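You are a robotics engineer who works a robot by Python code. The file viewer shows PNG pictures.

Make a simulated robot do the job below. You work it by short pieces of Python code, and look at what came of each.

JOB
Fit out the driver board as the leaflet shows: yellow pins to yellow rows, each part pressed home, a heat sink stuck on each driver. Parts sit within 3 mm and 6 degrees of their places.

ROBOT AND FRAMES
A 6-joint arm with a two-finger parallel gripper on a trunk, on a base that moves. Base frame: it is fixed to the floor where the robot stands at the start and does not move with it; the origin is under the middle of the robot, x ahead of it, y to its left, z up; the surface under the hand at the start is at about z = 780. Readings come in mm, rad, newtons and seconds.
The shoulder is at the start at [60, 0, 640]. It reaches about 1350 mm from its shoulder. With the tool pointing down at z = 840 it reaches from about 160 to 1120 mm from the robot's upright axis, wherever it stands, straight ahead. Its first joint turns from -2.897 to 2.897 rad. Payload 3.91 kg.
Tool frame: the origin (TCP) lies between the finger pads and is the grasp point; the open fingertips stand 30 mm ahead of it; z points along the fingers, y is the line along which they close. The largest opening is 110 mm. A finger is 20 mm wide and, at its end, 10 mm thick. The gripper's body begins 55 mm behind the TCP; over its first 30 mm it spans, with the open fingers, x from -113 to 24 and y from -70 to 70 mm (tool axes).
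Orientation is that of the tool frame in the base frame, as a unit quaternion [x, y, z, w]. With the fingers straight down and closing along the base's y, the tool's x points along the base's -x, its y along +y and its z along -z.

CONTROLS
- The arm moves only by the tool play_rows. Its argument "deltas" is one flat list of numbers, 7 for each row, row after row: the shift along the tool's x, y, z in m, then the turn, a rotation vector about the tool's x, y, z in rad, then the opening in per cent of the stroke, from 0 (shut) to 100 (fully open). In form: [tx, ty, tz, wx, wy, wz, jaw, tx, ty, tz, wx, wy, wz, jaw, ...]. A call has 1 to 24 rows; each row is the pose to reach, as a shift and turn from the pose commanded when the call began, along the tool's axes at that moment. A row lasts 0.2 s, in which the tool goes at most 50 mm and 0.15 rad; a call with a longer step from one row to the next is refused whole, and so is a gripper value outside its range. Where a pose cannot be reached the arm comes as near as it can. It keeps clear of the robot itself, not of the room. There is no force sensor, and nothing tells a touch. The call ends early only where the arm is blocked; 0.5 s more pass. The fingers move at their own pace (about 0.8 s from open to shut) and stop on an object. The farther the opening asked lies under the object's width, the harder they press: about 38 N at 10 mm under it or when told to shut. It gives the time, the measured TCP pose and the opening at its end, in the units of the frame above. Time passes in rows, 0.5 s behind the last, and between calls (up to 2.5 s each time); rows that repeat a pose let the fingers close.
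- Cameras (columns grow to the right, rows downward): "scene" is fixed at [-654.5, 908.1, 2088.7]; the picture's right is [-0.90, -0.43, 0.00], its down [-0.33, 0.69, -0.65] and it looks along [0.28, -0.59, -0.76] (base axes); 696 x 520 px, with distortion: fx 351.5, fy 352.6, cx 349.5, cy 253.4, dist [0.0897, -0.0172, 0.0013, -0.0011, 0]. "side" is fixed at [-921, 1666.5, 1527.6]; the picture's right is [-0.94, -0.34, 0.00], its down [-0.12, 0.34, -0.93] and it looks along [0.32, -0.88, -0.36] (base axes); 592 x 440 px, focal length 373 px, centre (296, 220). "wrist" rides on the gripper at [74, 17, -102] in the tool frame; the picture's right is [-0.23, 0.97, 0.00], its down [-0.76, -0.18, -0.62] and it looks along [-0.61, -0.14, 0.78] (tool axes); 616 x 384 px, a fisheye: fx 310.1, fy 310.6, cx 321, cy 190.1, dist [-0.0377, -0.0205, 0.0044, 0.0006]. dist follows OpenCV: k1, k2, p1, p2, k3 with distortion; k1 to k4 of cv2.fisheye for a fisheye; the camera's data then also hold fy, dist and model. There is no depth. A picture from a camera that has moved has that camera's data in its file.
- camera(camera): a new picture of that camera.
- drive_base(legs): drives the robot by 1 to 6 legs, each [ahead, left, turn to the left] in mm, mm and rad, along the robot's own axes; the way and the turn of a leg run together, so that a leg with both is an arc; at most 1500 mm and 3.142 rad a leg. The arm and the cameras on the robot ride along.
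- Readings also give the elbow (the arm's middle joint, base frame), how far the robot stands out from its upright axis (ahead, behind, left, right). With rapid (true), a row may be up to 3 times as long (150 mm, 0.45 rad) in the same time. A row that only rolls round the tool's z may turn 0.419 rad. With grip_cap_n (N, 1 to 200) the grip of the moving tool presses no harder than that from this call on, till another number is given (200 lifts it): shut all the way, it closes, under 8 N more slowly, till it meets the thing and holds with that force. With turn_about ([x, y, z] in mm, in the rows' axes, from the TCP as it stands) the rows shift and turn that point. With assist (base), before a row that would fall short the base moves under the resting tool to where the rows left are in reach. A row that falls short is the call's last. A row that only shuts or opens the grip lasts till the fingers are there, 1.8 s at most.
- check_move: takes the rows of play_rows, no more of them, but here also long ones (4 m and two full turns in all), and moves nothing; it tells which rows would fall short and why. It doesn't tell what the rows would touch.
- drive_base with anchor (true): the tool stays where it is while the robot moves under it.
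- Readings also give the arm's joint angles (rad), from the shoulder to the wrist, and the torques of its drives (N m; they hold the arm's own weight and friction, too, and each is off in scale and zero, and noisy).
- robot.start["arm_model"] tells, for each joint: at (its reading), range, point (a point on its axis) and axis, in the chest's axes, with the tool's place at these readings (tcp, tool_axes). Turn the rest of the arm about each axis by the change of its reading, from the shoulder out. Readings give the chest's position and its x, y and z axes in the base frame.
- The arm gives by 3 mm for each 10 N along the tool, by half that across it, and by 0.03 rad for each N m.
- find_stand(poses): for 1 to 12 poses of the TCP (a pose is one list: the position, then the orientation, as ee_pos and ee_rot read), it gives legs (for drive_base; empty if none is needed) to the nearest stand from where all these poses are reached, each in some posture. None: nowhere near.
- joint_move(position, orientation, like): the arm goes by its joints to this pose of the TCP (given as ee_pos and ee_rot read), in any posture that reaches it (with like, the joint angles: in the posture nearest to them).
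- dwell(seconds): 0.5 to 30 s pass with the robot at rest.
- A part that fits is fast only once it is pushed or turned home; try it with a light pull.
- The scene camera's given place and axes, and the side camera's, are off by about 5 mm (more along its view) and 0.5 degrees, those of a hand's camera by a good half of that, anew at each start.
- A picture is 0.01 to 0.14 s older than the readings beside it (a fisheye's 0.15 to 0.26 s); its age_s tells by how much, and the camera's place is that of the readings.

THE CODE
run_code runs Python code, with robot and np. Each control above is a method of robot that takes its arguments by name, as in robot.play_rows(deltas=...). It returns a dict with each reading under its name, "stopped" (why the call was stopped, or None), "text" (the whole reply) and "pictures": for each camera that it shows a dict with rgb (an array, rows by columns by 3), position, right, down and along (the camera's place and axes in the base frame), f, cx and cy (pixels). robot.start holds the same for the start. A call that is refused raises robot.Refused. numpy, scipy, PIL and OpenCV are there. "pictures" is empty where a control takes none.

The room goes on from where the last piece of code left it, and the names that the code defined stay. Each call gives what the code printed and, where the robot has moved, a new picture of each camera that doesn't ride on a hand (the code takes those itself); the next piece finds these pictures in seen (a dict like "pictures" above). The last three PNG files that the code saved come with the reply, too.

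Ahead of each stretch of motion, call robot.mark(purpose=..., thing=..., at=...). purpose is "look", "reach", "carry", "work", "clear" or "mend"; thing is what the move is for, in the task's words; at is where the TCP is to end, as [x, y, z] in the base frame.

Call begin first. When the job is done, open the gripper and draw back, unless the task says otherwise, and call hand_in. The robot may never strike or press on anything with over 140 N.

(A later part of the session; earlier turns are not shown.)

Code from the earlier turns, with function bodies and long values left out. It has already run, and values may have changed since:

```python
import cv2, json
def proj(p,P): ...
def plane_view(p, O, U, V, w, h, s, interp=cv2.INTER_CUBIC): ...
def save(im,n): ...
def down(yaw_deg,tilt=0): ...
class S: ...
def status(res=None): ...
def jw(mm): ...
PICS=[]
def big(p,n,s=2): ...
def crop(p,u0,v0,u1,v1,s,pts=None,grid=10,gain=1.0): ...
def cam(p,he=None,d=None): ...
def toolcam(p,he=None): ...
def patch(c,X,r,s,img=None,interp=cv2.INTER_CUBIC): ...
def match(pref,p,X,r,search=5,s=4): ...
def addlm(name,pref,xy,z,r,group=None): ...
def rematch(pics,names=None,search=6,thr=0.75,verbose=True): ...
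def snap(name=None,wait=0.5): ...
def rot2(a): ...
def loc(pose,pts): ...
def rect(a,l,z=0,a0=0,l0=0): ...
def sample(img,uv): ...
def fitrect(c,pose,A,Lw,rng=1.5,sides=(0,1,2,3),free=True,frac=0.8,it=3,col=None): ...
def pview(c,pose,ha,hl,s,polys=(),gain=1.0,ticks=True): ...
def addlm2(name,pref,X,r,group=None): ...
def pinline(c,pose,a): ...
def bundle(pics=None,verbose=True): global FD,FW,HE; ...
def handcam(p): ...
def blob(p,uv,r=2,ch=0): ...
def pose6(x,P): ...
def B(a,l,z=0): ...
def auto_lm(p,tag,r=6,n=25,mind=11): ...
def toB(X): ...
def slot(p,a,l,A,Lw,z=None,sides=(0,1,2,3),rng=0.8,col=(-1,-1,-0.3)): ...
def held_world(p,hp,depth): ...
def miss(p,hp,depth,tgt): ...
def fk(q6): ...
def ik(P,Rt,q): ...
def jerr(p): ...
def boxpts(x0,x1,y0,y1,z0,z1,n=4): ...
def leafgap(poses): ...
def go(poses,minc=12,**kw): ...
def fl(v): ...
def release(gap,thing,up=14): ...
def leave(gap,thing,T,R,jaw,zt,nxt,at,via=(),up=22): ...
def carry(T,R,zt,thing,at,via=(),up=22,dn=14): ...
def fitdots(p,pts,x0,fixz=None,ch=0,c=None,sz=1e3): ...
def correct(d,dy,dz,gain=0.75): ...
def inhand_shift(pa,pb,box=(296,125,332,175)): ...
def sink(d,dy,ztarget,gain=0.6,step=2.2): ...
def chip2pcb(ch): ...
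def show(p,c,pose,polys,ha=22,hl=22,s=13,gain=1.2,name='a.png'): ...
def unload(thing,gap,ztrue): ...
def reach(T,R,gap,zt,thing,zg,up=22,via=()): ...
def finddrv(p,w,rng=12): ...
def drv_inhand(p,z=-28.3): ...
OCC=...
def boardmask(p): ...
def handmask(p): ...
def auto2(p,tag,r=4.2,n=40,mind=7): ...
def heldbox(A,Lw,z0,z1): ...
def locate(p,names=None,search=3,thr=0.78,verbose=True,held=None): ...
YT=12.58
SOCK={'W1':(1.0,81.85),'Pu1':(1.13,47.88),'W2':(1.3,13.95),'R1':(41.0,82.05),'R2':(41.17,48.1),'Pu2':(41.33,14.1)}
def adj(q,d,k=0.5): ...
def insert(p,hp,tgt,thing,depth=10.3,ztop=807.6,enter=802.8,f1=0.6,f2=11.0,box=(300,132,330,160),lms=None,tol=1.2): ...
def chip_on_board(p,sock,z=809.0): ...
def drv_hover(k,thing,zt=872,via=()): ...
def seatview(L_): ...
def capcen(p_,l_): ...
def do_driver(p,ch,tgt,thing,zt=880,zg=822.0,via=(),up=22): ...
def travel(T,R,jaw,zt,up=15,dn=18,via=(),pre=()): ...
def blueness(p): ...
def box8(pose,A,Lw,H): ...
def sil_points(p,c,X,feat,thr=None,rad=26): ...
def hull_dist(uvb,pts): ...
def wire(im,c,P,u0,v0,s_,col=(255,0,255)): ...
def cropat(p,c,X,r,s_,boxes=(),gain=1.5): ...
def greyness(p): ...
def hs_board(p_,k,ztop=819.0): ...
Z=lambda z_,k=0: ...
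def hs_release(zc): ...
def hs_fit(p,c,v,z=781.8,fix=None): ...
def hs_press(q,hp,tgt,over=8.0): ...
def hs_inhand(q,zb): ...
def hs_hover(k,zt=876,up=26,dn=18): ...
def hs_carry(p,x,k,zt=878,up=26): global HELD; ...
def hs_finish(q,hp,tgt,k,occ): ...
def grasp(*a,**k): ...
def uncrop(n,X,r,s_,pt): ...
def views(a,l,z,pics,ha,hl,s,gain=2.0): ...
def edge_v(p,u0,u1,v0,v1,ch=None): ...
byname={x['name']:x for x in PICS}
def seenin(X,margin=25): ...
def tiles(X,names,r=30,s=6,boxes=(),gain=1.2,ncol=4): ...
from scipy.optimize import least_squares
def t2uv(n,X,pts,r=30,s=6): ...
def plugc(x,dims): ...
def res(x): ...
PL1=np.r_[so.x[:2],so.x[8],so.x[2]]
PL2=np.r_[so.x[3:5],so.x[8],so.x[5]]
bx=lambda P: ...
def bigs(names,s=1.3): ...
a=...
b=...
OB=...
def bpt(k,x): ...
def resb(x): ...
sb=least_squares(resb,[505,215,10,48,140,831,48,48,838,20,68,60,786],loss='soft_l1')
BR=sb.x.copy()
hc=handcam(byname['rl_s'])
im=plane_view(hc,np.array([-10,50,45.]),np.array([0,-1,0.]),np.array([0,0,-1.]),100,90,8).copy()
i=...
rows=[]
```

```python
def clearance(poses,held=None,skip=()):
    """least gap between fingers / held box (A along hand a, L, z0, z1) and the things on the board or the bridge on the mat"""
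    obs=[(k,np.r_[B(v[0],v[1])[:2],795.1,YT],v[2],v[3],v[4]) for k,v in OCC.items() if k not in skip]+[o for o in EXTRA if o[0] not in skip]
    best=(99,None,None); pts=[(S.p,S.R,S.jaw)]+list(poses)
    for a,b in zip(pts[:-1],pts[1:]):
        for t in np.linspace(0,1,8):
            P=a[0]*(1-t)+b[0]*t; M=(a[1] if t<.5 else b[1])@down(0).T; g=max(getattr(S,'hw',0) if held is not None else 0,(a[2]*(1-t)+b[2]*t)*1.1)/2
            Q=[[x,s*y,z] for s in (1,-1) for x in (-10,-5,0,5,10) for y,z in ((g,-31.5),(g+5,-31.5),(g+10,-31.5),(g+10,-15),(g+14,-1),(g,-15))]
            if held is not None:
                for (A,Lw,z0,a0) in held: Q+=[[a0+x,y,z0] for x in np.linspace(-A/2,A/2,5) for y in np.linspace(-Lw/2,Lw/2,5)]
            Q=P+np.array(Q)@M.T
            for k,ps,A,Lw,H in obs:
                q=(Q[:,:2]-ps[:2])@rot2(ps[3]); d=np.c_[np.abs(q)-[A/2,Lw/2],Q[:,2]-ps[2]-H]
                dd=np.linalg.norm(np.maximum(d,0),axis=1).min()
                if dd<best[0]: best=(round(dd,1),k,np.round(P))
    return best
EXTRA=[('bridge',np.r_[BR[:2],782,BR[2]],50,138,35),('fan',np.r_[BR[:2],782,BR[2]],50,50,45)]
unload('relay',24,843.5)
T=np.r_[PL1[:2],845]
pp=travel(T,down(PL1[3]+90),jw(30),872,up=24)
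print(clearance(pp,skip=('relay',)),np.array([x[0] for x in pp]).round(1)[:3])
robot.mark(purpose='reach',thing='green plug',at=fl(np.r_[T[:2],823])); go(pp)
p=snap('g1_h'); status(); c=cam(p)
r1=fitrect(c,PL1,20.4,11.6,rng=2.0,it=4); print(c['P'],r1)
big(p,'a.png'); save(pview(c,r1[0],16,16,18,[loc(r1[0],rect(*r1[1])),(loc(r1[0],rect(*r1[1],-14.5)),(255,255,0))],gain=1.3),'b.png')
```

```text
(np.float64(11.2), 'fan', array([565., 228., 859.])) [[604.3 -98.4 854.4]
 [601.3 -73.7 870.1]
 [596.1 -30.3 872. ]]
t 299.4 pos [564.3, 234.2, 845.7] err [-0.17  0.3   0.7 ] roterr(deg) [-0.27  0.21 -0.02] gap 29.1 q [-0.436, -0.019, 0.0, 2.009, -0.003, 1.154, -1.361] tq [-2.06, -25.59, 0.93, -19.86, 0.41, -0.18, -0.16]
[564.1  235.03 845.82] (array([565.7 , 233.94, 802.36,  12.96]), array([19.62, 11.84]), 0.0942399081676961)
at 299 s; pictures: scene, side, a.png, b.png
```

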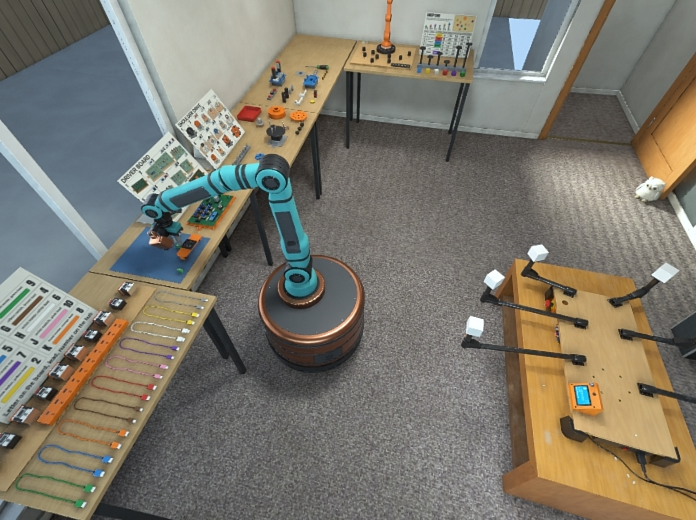

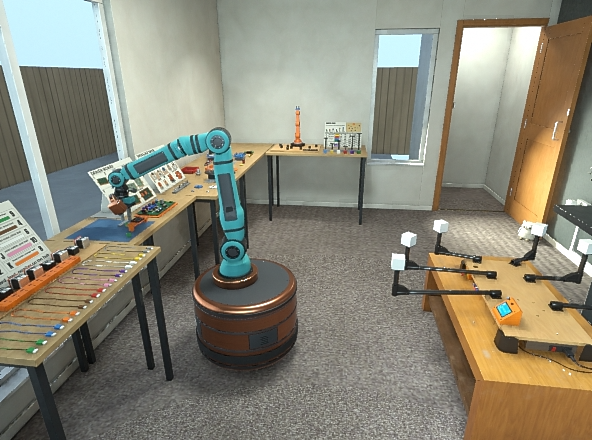

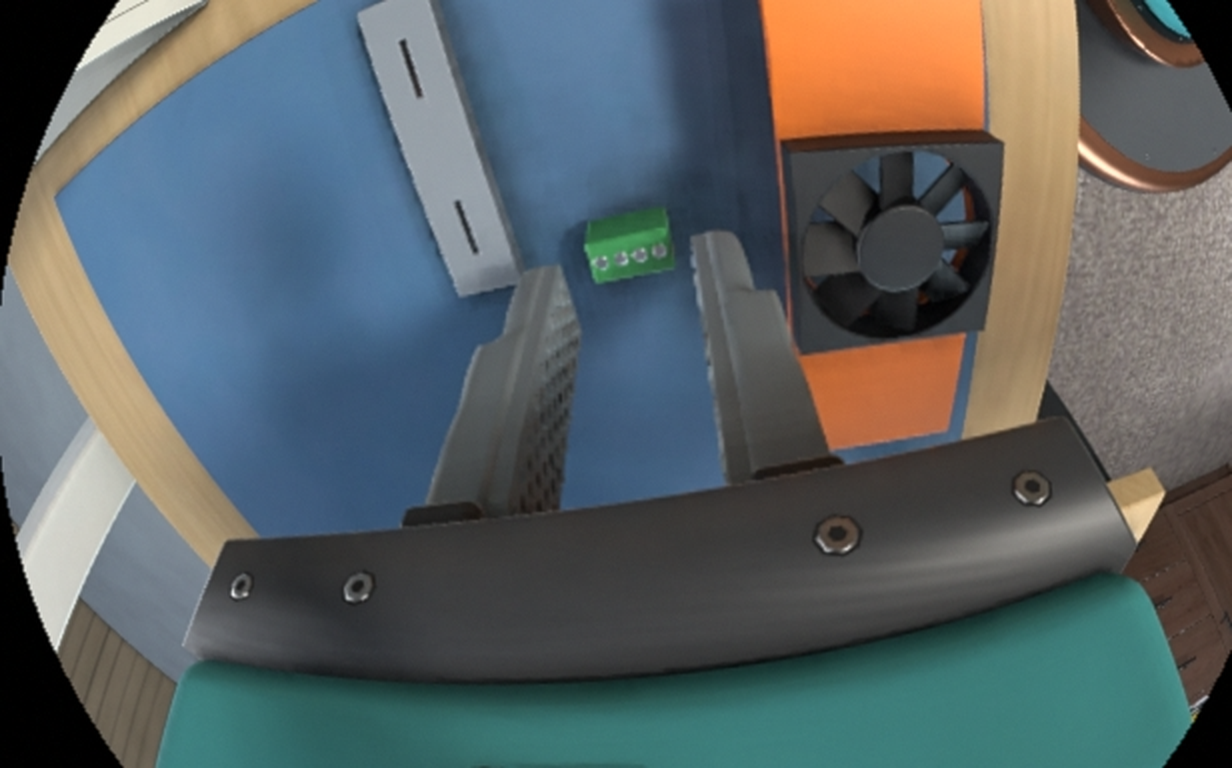

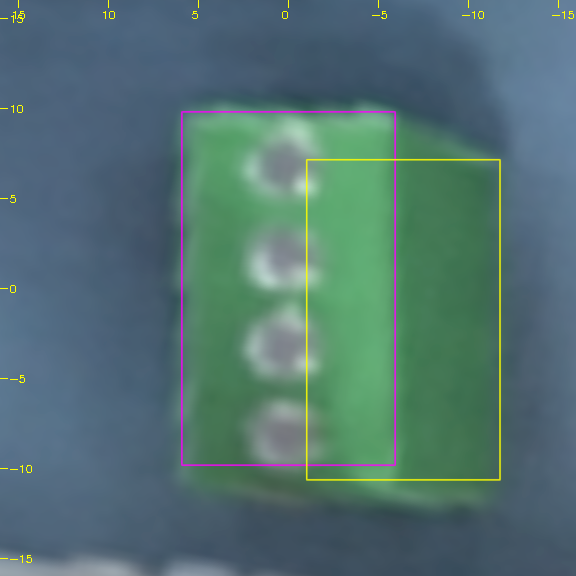

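```python
g1=np.array([565.1,233.8,802.4,12.9])
grasp(p,g1,90,823.2,'green plug')
pg=snap('g1_g',wait=0); print(cam(pg)['P'])
hc=handcam(pg); zt_=802.4-cam(pg)['P'][2]
h0=np.array([0,0,zt_,0.]); r=fitrect(hc,h0,11.7,20.6,rng=1.8,sides=(0,2),frac=0.5); print(r)
save(crop(pg,270,100,360,175,10),'a.png')
save(pview(hc,r[0],18,18,18,[loc(r[0],rect(*r[1])),(loc(r[0],rect(*r[1],-14.5)),(255,255,0))],gain=1.3),'b.png')
```

```text
t 300.8 pos [565.2, 233.5, 824.9] err [-0.09  0.27  2.4 ] roterr(deg) [-0.05 -0.25 -0.4 ] gap 19.9 q [-0.435, -0.005, 0.0, 2.037, -0.005, 1.107, -1.353] tq [-1.58, -26.29, 0.3, -19.55, 0.4, -0.22, -0.16]
[565.42 234.08 824.31]
(array([ -0.92,   0.  , -21.91,   0.79]), array([11.42, 20.6 ]), 0.06498279625221497)
at 301 s; pictures: scene, side, a.png, b.png
```

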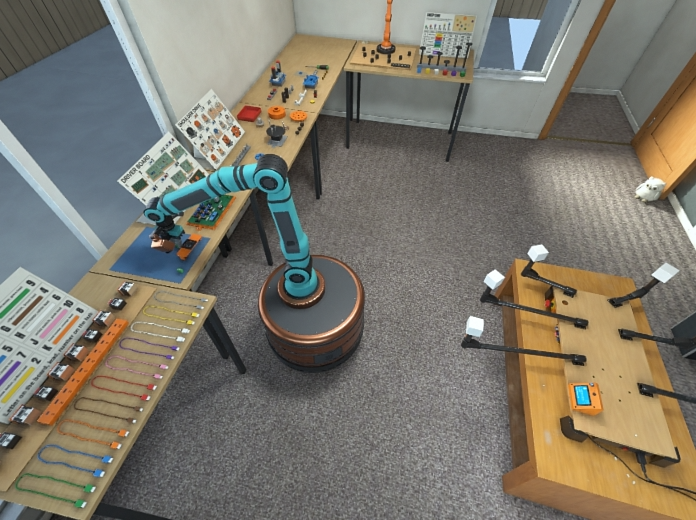

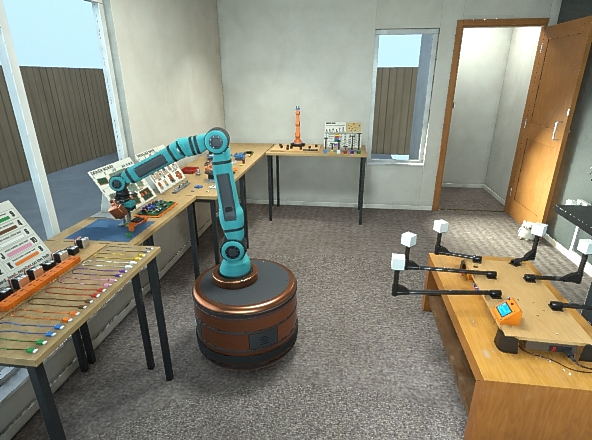

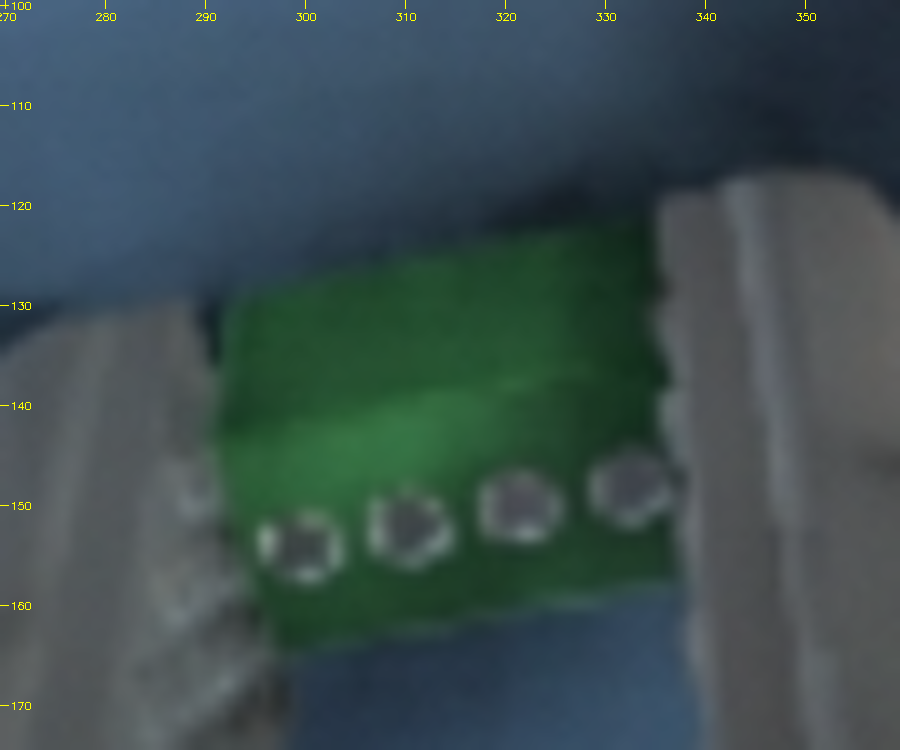

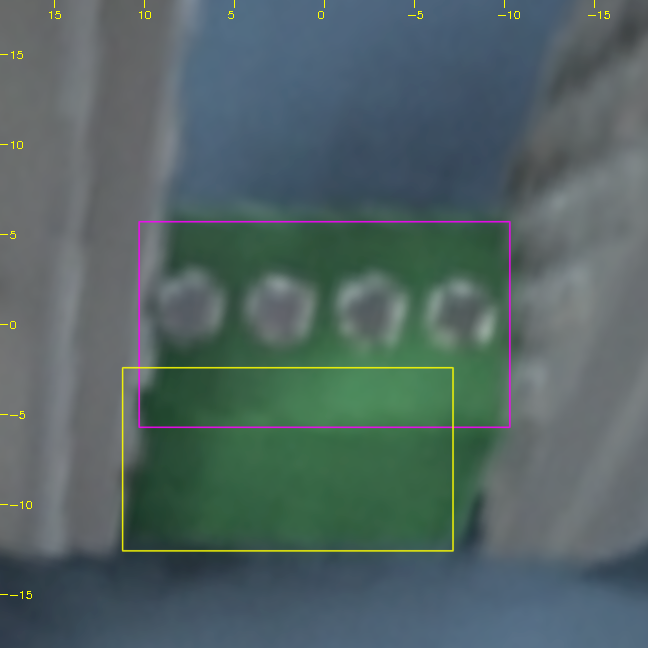

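```python
hp=(-0.3,0.0,-21.9,0.0); tgt=(-0.15,-93.15,YT+90); S.hw=20.5
HELD=heldbox(14,22,-20,-44)
X=B(tgt[0],tgt[1]); T=np.r_[X[:2]-rot2(tgt[2])@np.array(hp[:2])+np.array([1.0,0.8]),849.3]
pp=travel(T,down(tgt[2]),S.jaw,884,up=24,dn=22)
print(clearance(pp,held=[(12,21,-42.3,0)],skip=('pl1',)),leafgap(pp)); print(np.array([x[0] for x in pp]).round(1))
```

```text
(np.float64(5.4), 'relay', array([ 617., -118.,  878.])) 94.09545439100987
[[ 565.3  232.9  834.1]
 [ 567.6  217.3  863.6]
 [ 572.7  183.1  883. ]
 [ 578.9  141.7  884. ]
 [ 585.2   99.1  884. ]
 [ 591.5   56.4  884. ]
 [ 597.8   13.8  884. ]
 [ 604.2  -28.9  884. ]
 [ 610.5  -71.6  884. ]
 [ 616.2 -110.2  881. ]
 [ 620.  -136.   869.8]
 [ 620.6 -140.   855.4]
 [ 620.6 -140.   849.3]]
at 301 s; pictures: none, as the robot has not moved
```

```python
OCC['relay']=[-6.4,-49.2,19,25,34.5]
pp=travel(T,down(tgt[2]),S.jaw,887,up=24,dn=27)
print(clearance(pp,held=[(12,21,-42.3,0)],skip=('pl1',)))
robot.mark(purpose='carry',thing='green plug',at=fl(T)); go(pp)
pG=snap('g1_s'); locate(pG); status(); miss(pG,hp,20.4,tgt)
hc=handcam(pG); h0=np.array([hp[0],0,hp[2],0.]); r=fitrect(hc,h0,11.7,20.6,rng=1.0,sides=(0,2),frac=0.5); print(r)
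big(pG,'a.png'); save(np.hstack([crop(x,270,90,360,175,8) for x in (pg,pG)]),'b.png')
save(pview(hc,h0,18,18,18,[loc(h0,rect(11.7,20.6)),(loc(h0,rect(11.7,20.6,-14.5)),(255,255,0))],gain=1.3),'c.png')
```

```text
(np.float64(10.8), 'relay', array([ 618., -121.,  881.]))
locate g1_s 19 rms 0.34 [('c13', [0.6, 0.6]), ('e4', [-0.7, 0.3]), ('e7', [-0.2, -0.9]), ('e14', [-0.1, -1.2])] d [ 0.08 -0.44 -0.76] true-cmd [-0.49  2.63 -0.39] [ 0.05 -0.07 -0.02]
t 305.0 pos [620.4, -136.9, 849.9] err [-0.23  3.05  0.6 ] roterr(deg) [-0.05 -0.25 -0.08] gap 19.9 q [0.241, 0.012, 0.0, 1.969, 0.0, 1.154, -2.032] tq [-1.64, -27.37, 0.56, -19.89, 0.39, -0.13, -0.18]
miss (board a,l) [-1.29 -3.27] yaw 0.02 pin z 806.61 tilt [ 0.05 -0.07]
(array([ -0.82,   0.01, -21.9 ,  -0.22]), array([11.23, 20.6 ]), 0.07381631472752467)
at 305 s; pictures: scene, side, a.png, b.png, c.png
```

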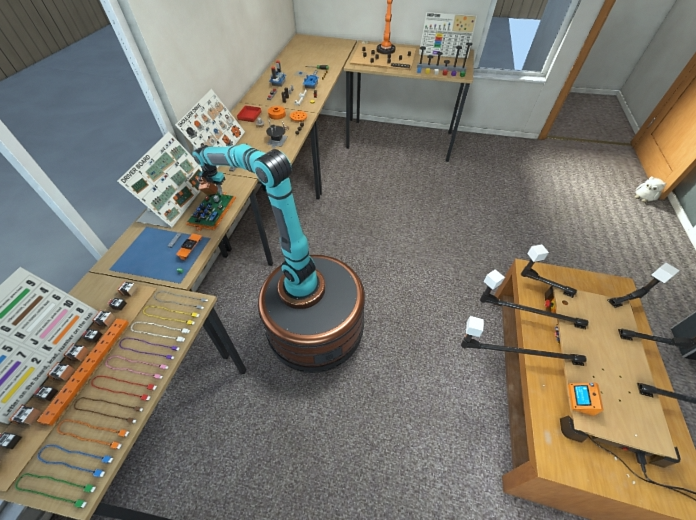

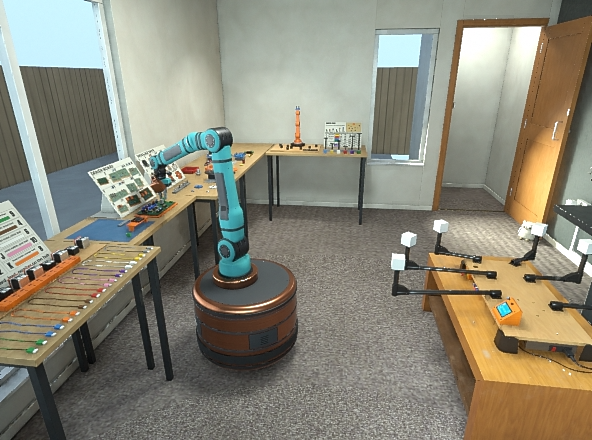

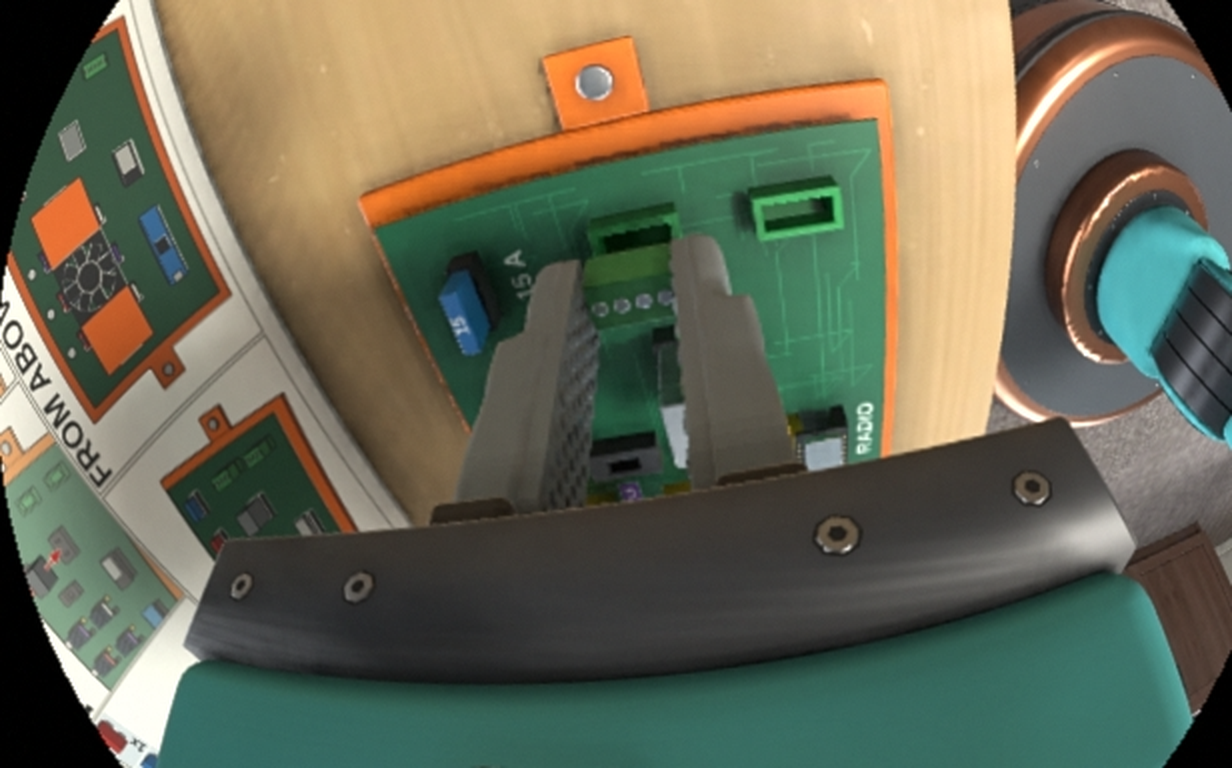

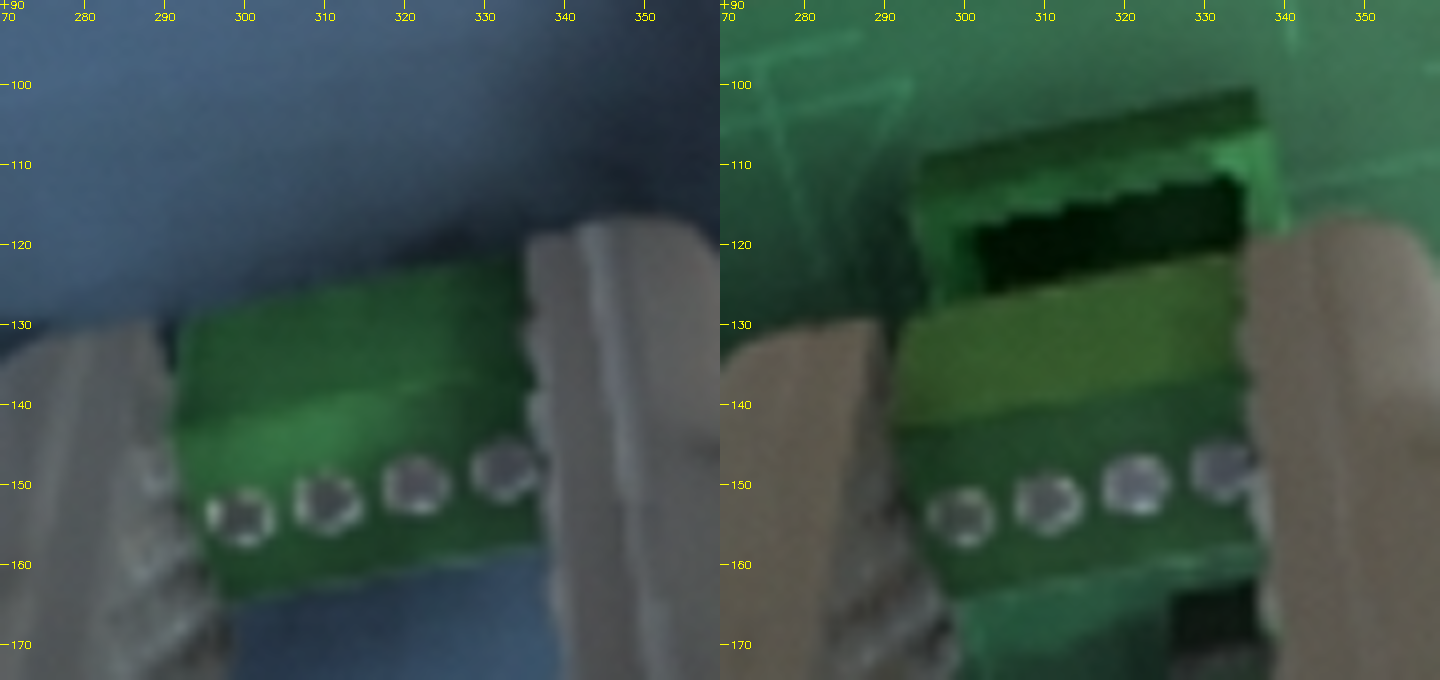

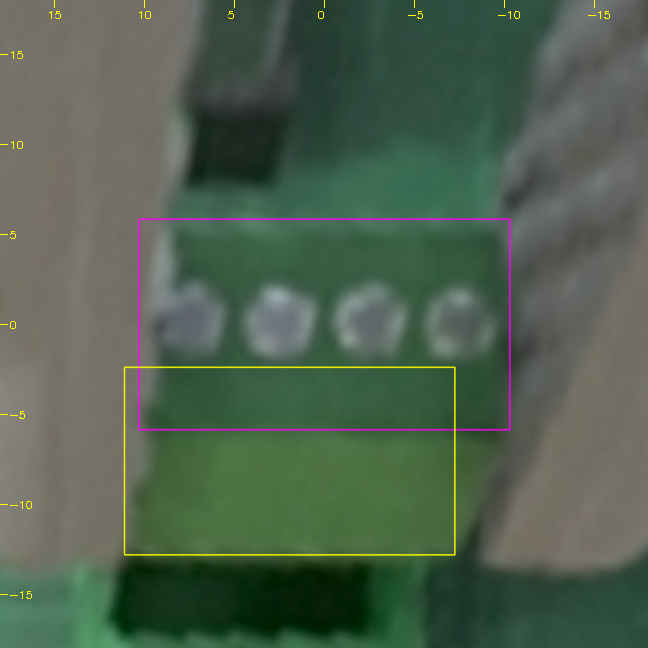

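```python
def sockview(q,ks=('pl1','pl2')):
    c=cam(q); ims=[]
    for k in ks:
        ps=np.r_[B(SOCK[k][0]-0.15,SOCK[k][1],803.5),YT]
        ims.append(pview(c,ps,15,13,18,[loc(ps,rect(18.2,7.2)),(loc(ps,rect(22.8,12)),(255,255,0))],gain=1.6))
    return np.hstack(ims)
save(sockview(pG),'a.png')
```

```text
at 305 s; pictures: a.png
```

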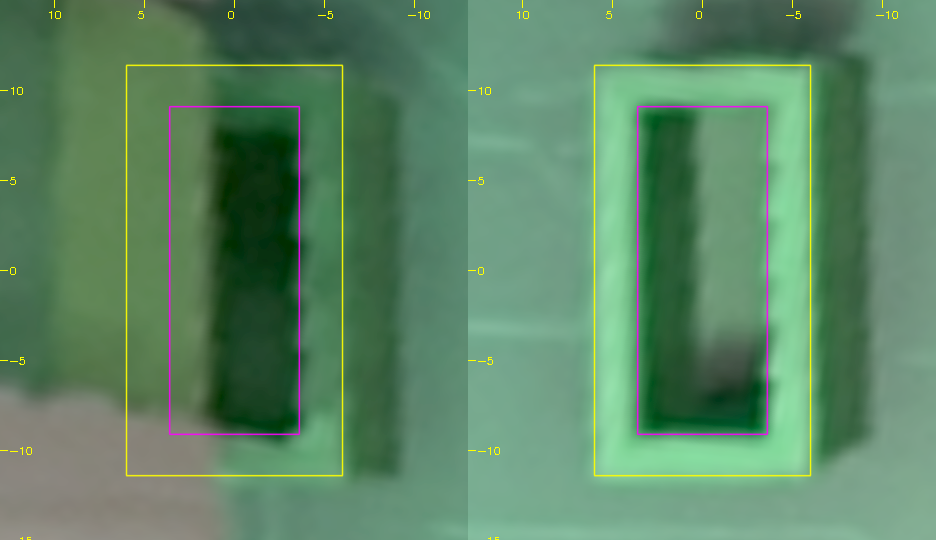

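```python
hp=(-0.5,0.0,-21.9,0.0); tgt=(-0.25,-93.25,YT+90)
ok=insert(pG,hp,tgt,'green plug',depth=20.4,ztop=818.0,enter=802.7,box=(297,140,334,160),tol=0.9)
print(ok,S.p)
save(np.hstack([crop(x,275,95,355,175,6) for x in PICS[-3:]]),'a.png')
```

```text
miss (board a,l) [-1.39 -3.17] yaw 0.02 pin z 806.61 tilt [ 0.05 -0.07]
locate green plug_c 15 rms 0.38 [('c13', [0.5, 0.6]), ('e20', [-0.2, 0.8]), ('e21', [-0.5, -1.4])] d [-0.69 -0.04  0.42] true-cmd [-0.6   1.3   0.58] [-0.08 -0.21 -0.  ]
miss (board a,l) [0.13 0.09] yaw -0.01 pin z 805.98 tilt [-0.08 -0.21]
locate green plug_i 13 rms 0.30 [('c1', [0.0, 0.7]), ('c13', [0.1, 0.6]), ('e15', [-0.1, -1.0])] d [-0.18 -0.08  0.07] true-cmd [-1.12  1.09  4.13] [-0.16 -0.34  0.03]
miss (board a,l) [ 0.47 -0.36] yaw -0.04 pin z 802.33 tilt [-0.16 -0.34]
slip px [-0.06 -0.04  0.99] TCP z 844.63
locate green plug_p 13 rms 0.29 [('c13', [-0.0, 0.6]), ('e20', [0.1, 1.2])] d [-0.61  0.32  0.44] true-cmd [-0.86  0.98 11.  ] [-0.25 -0.36 -0.01]
miss (board a,l) [ 0.25 -0.14] yaw 0.01 pin z 797.60 tilt [-0.25 -0.36]
slip px [ 0.03 -0.12  0.98] TCP z 839.90 top z 818.00
t 309.3 pos [620.2, -141.7, 838.9] err [ 0.36 -0.3  10.  ] roterr(deg) [-0.29 -0.36  0.  ] gap 19.9 q [0.246, 0.019, 0.0, 1.981, -0.002, 1.133, -2.035] tq [-1.56, -11.85, 0.61, -6.83, 0.29, -0.19, -0.21]
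True [ 619.84 -141.4   828.9 ]
at 309 s; pictures: scene, side, a.png
```

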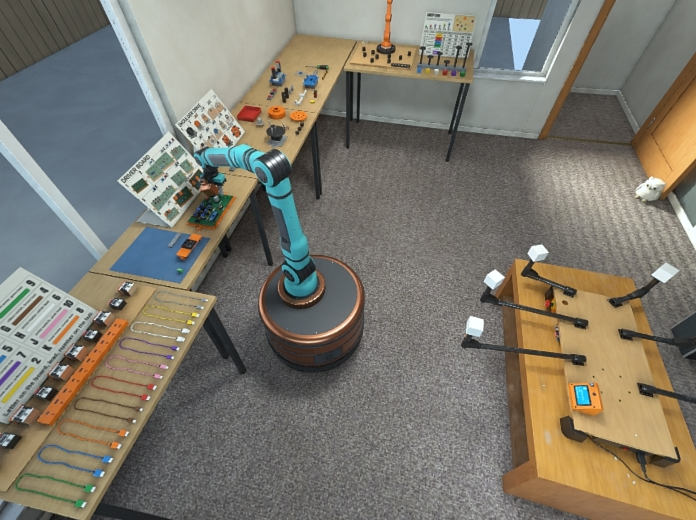

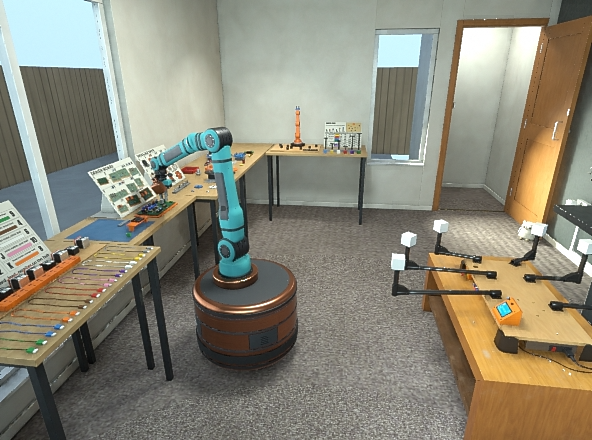

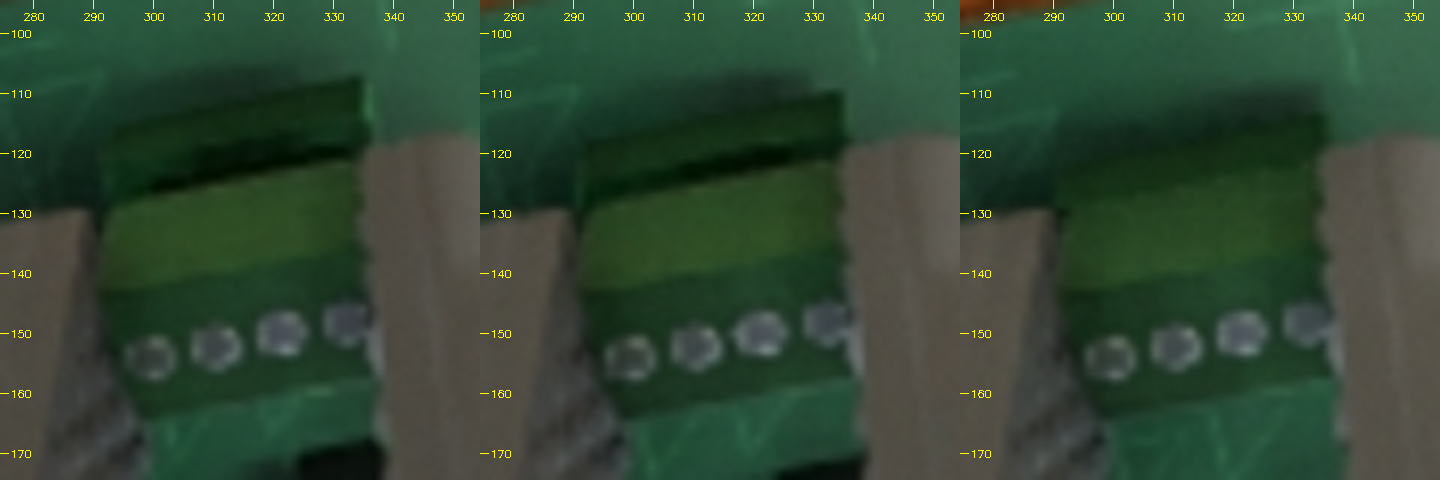

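```python
OCC['pl1']=[-0.2,-93.2,24,13,24]
unload('green plug',29,839.7)
T=np.r_[PL2[:2],845]
pp=travel(T,down(PL2[3]+90),jw(30),876,up=30)
cl=clearance(pp,skip=('pl1',)); print(cl,np.array([x[0] for x in pp]).round(1)[:3]); assert cl[0]>7
robot.mark(purpose='reach',thing='green plug',at=fl(np.r_[T[:2],823])); go(pp)
p=snap('g2_h'); status(); c=cam(p)
r1=fitrect(c,PL2,20.9,11.7,rng=2.0,it=4); print(c['P'],r1)
big(p,'a.png'); save(pview(c,r1[0],16,16,18,[loc(r1[0],rect(*r1[1])),(loc(r1[0],rect(*r1[1],-14.5)),(255,255,0))],gain=1.3),'b.png')
```

```text
(np.float64(4.5), 'pl2', array([ 620., -141.,  839.])) [[ 619.8 -141.4  850. ]
 [ 615.2 -128.   870.4]
 [ 602.4  -90.4  875.9]]
Traceback (most recent call last):
  File "code141", line 5, in <module>
    cl=clearance(pp,skip=('pl1',)); print(cl,np.array([x[0] for x in pp]).round(1)[:3]); assert cl[0]>7
                                                                                                ^^^^^^^
AssertionError
at 310 s; pictures: scene, side
```

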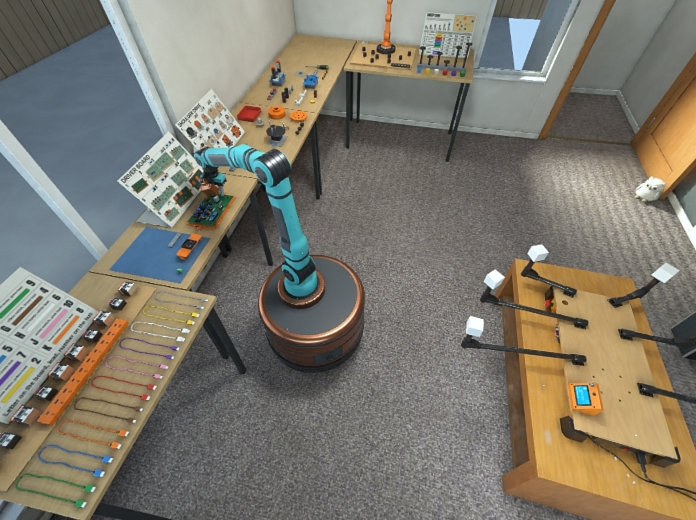

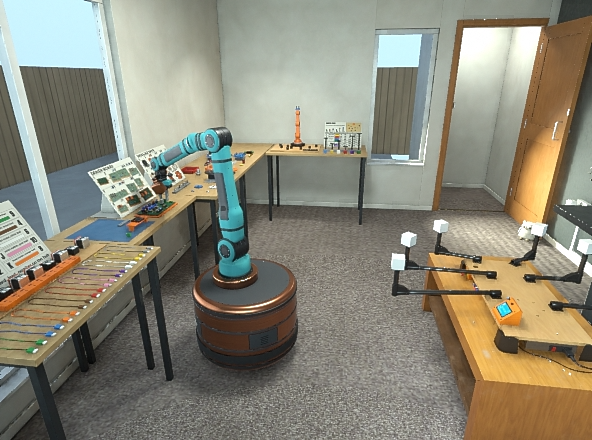

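```python
cl=clearance(pp,skip=('pl1','pl2')); print(cl); assert cl[0]>7
robot.mark(purpose='reach',thing='green plug',at=fl(np.r_[T[:2],823])); go(pp)
p=snap('g2_h'); status(); c=cam(p)
r1=fitrect(c,PL2,20.9,11.7,rng=2.0,it=4); print(c['P'],r1)
big(p,'a.png'); save(pview(c,r1[0],16,16,18,[loc(r1[0],rect(*r1[1])),(loc(r1[0],rect(*r1[1],-14.5)),(255,255,0))],gain=1.3),'b.png')
```

```text
(np.float64(10.4), 'relay', array([ 613., -123.,  871.]))
t 315.2 pos [456.1, 343.7, 846.1] err [1.95 0.3  1.1 ] roterr(deg) [-0.07 -0.09 -0.17] gap 28.6 q [-0.717, -0.07, 0.0, 2.065, -0.003, 1.147, -1.072] tq [-1.65, -22.63, 1.04, -20.02, 0.38, -0.18, -0.17]
[456.11 344.18 845.99] (array([454.68, 342.79, 802.36,  15.15]), array([19.86, 11.37]), 0.2231409347081441)
at 315 s; pictures: scene, side, a.png, b.png
```

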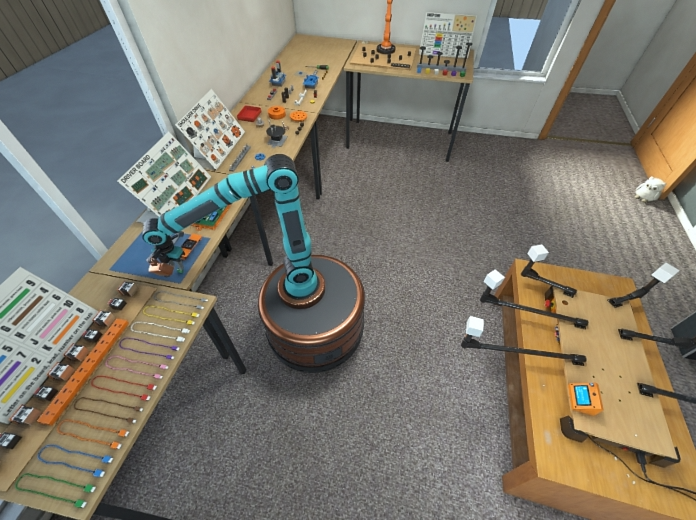

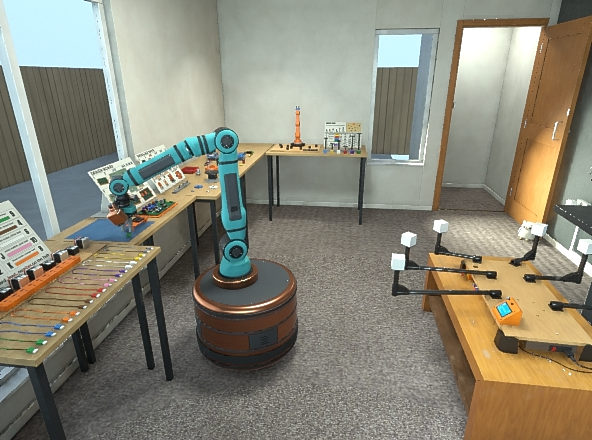

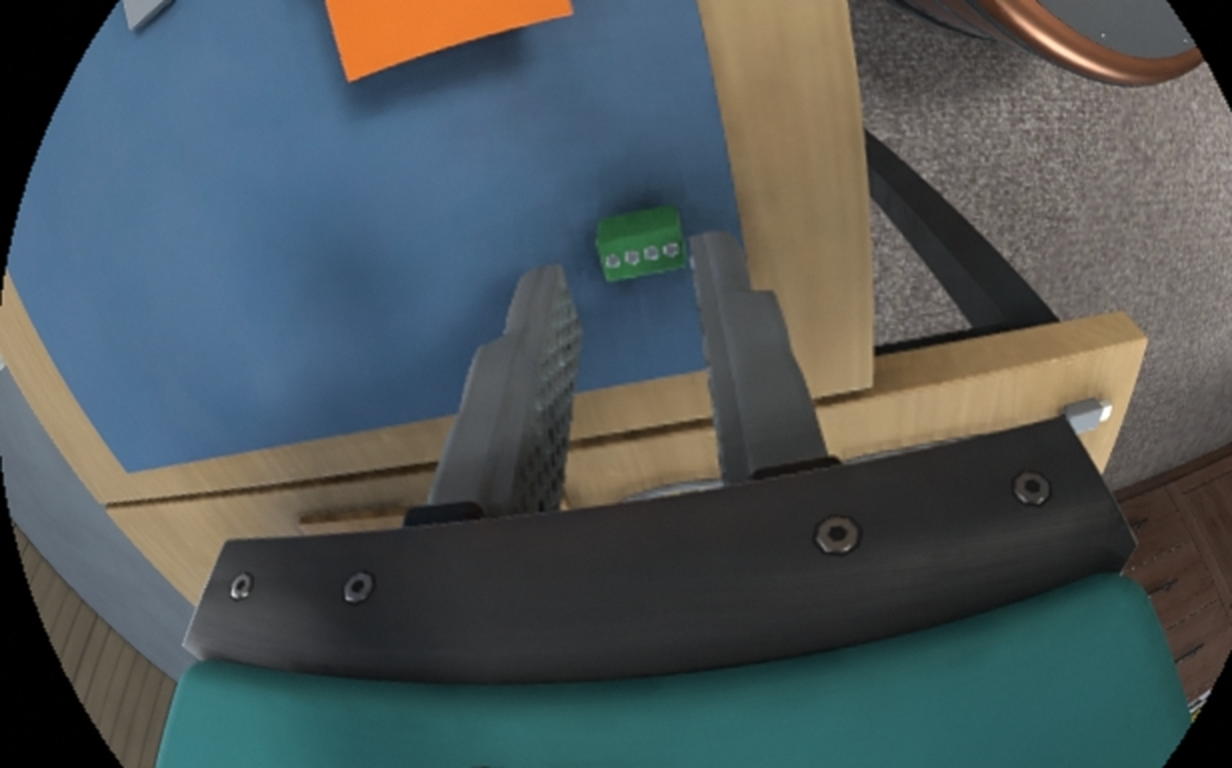

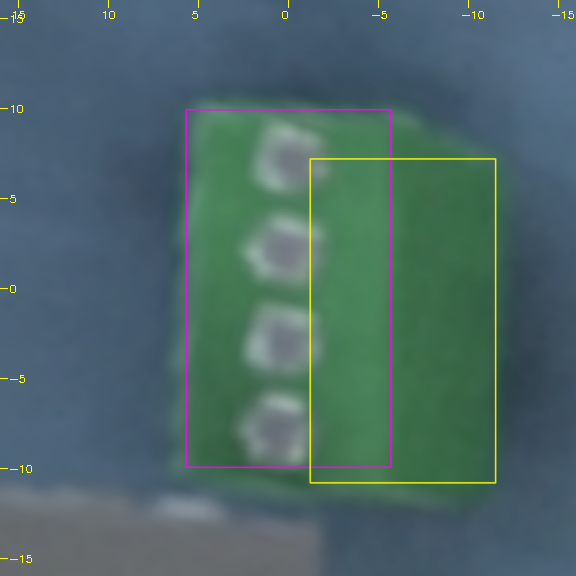

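```python
g2=np.array([454.3,342.65,802.4,12.8])
grasp(p,g2,90,822.6,'green plug')
pg=snap('g2_g',wait=0); print(cam(pg)['P'])
hc=handcam(pg); zt_=802.4-cam(pg)['P'][2]
h0=np.array([0,0,zt_,0.]); r=fitrect(hc,h0,11.7,20.6,rng=1.8,sides=(0,2),frac=0.5); print(r)
save(pview(hc,h0,18,18,18,[loc(h0,rect(11.7,20.6)),(loc(h0,rect(11.7,20.6,-14.5)),(255,255,0))],gain=1.3),'b.png')
```

```text
t 316.7 pos [453.7, 343.1, 822.3] err [0.38 0.84 0.4 ] roterr(deg) [-0.18  0.14 -0.21] gap 19.8 q [-0.721, -0.059, 0.0, 2.098, -0.003, 1.103, -1.068] tq [-1.56, -22.83, 0.88, -19.7, 0.36, -0.19, -0.24]
[452.86 343.64 822.17]
(array([ -0.81,  -0.  , -19.77,   0.47]), array([10.31, 20.6 ]), 0.06865685628980468)
at 317 s; pictures: scene, side, b.png
```

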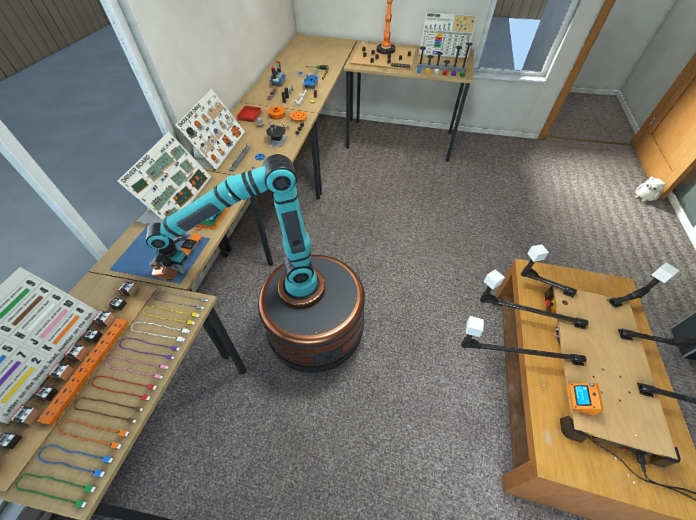

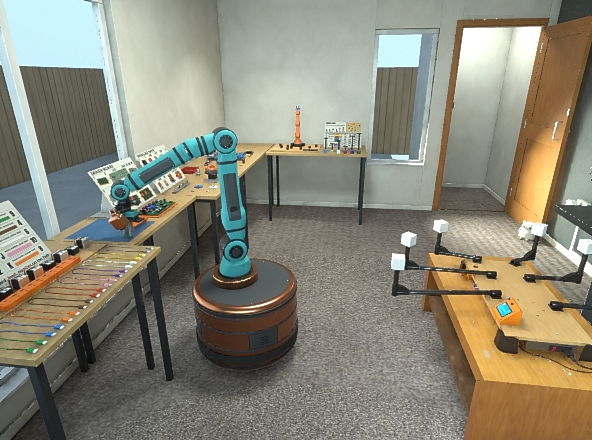

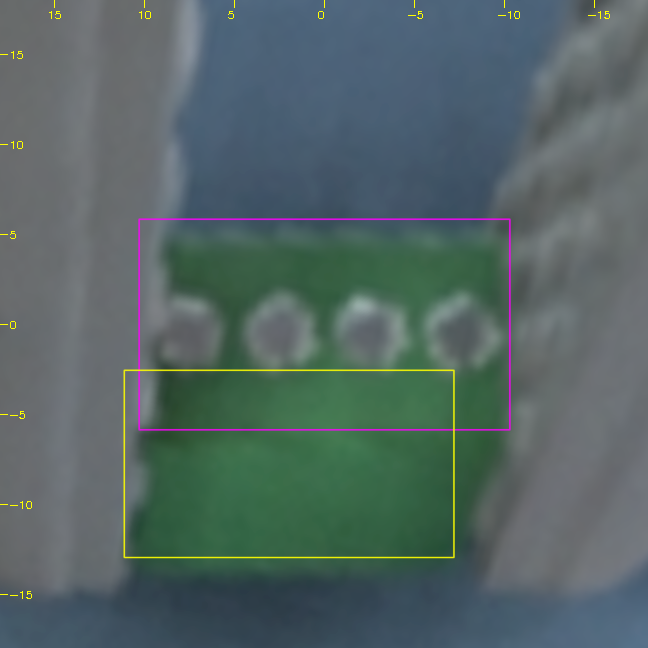

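```python
hp=(-0.8,0.0,-19.8,0.0); tgt=(-42.2,-93.35,YT+90); S.hw=20.5
HELD=heldbox(14,22,-18,-42)
X=B(tgt[0],tgt[1]); T=np.r_[X[:2]-rot2(tgt[2])@np.array(hp[:2])+np.array([0.5,-0.8]),847.2]
pp=travel(T,down(tgt[2]),S.jaw,881,up=30,dn=24)
cl=clearance(pp,held=[(12,21,-40.2,0)],skip=('pl2','pl1')); print(cl,clearance(pp,held=[(12,21,-40.2,0)],skip=('pl2',)),leafgap(pp)); print(np.array([x[0] for x in pp]).round(1)); assert cl[0]>8
robot.mark(purpose='carry',thing='green plug',at=fl(T)); go(pp)
pG=snap('g2_s'); locate(pG); status(); miss(pG,hp,20.4,tgt)
hc=handcam(pG); h0=np.array([hp[0],0,hp[2],0.])
big(pG,'a.png'); save(sockview(pG,('pl2',)),'b.png')
save(pview(hc,h0,18,18,18,[loc(h0,rect(11.7,20.6)),(loc(h0,rect(11.7,20.6,-14.5)),(255,255,0))],gain=1.3),'c.png')
```

```text
(np.float64(13.8), 'fan', array([493., 187., 881.])) (np.float64(9.4), 'pl1', array([ 579., -150.,  851.])) 135.15737204271807
[[ 453.3  342.3  833.5]
 [ 456.5  330.   861.6]
 [ 465.2  295.7  879.7]
 [ 476.   253.4  881. ]
 [ 486.7  211.6  881. ]
 [ 497.6  168.8  881. ]
 [ 508.3  127.   881. ]
 [ 519.2   84.3  881. ]
 [ 529.8   42.4  881. ]
 [ 540.5    0.5  881. ]
 [ 551.4  -42.2  881. ]
 [ 562.1  -84.   881. ]
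 [ 572.2 -123.5  878.2]
 [ 578.3 -147.5  868.1]
 [ 579.  -150.2  853.4]
 [ 579.  -150.2  847.2]]
locate g2_s 13 rms 0.29 [('c5', [0.2, -1.3])] d [-0.88  0.11 -0.22] true-cmd [-1.11  0.76  0.49] [-0.12  0.05  0.04]
t 321.4 pos [579.5, -150.1, 848.2] err [0.52 0.12 1.  ] roterr(deg) [-0.09  0.07  0.01] gap 19.8 q [0.281, -0.047, 0.0, 2.037, -0.002, 1.15, -2.072] tq [-1.78, -23.61, 0.51, -19.78, 0.39, -0.13, -0.14]
miss (board a,l) [ 0.65 -0.02] yaw -0.04 pin z 807.49 tilt [-0.12  0.05]
at 321 s; pictures: scene, side, a.png, b.png, c.png
```

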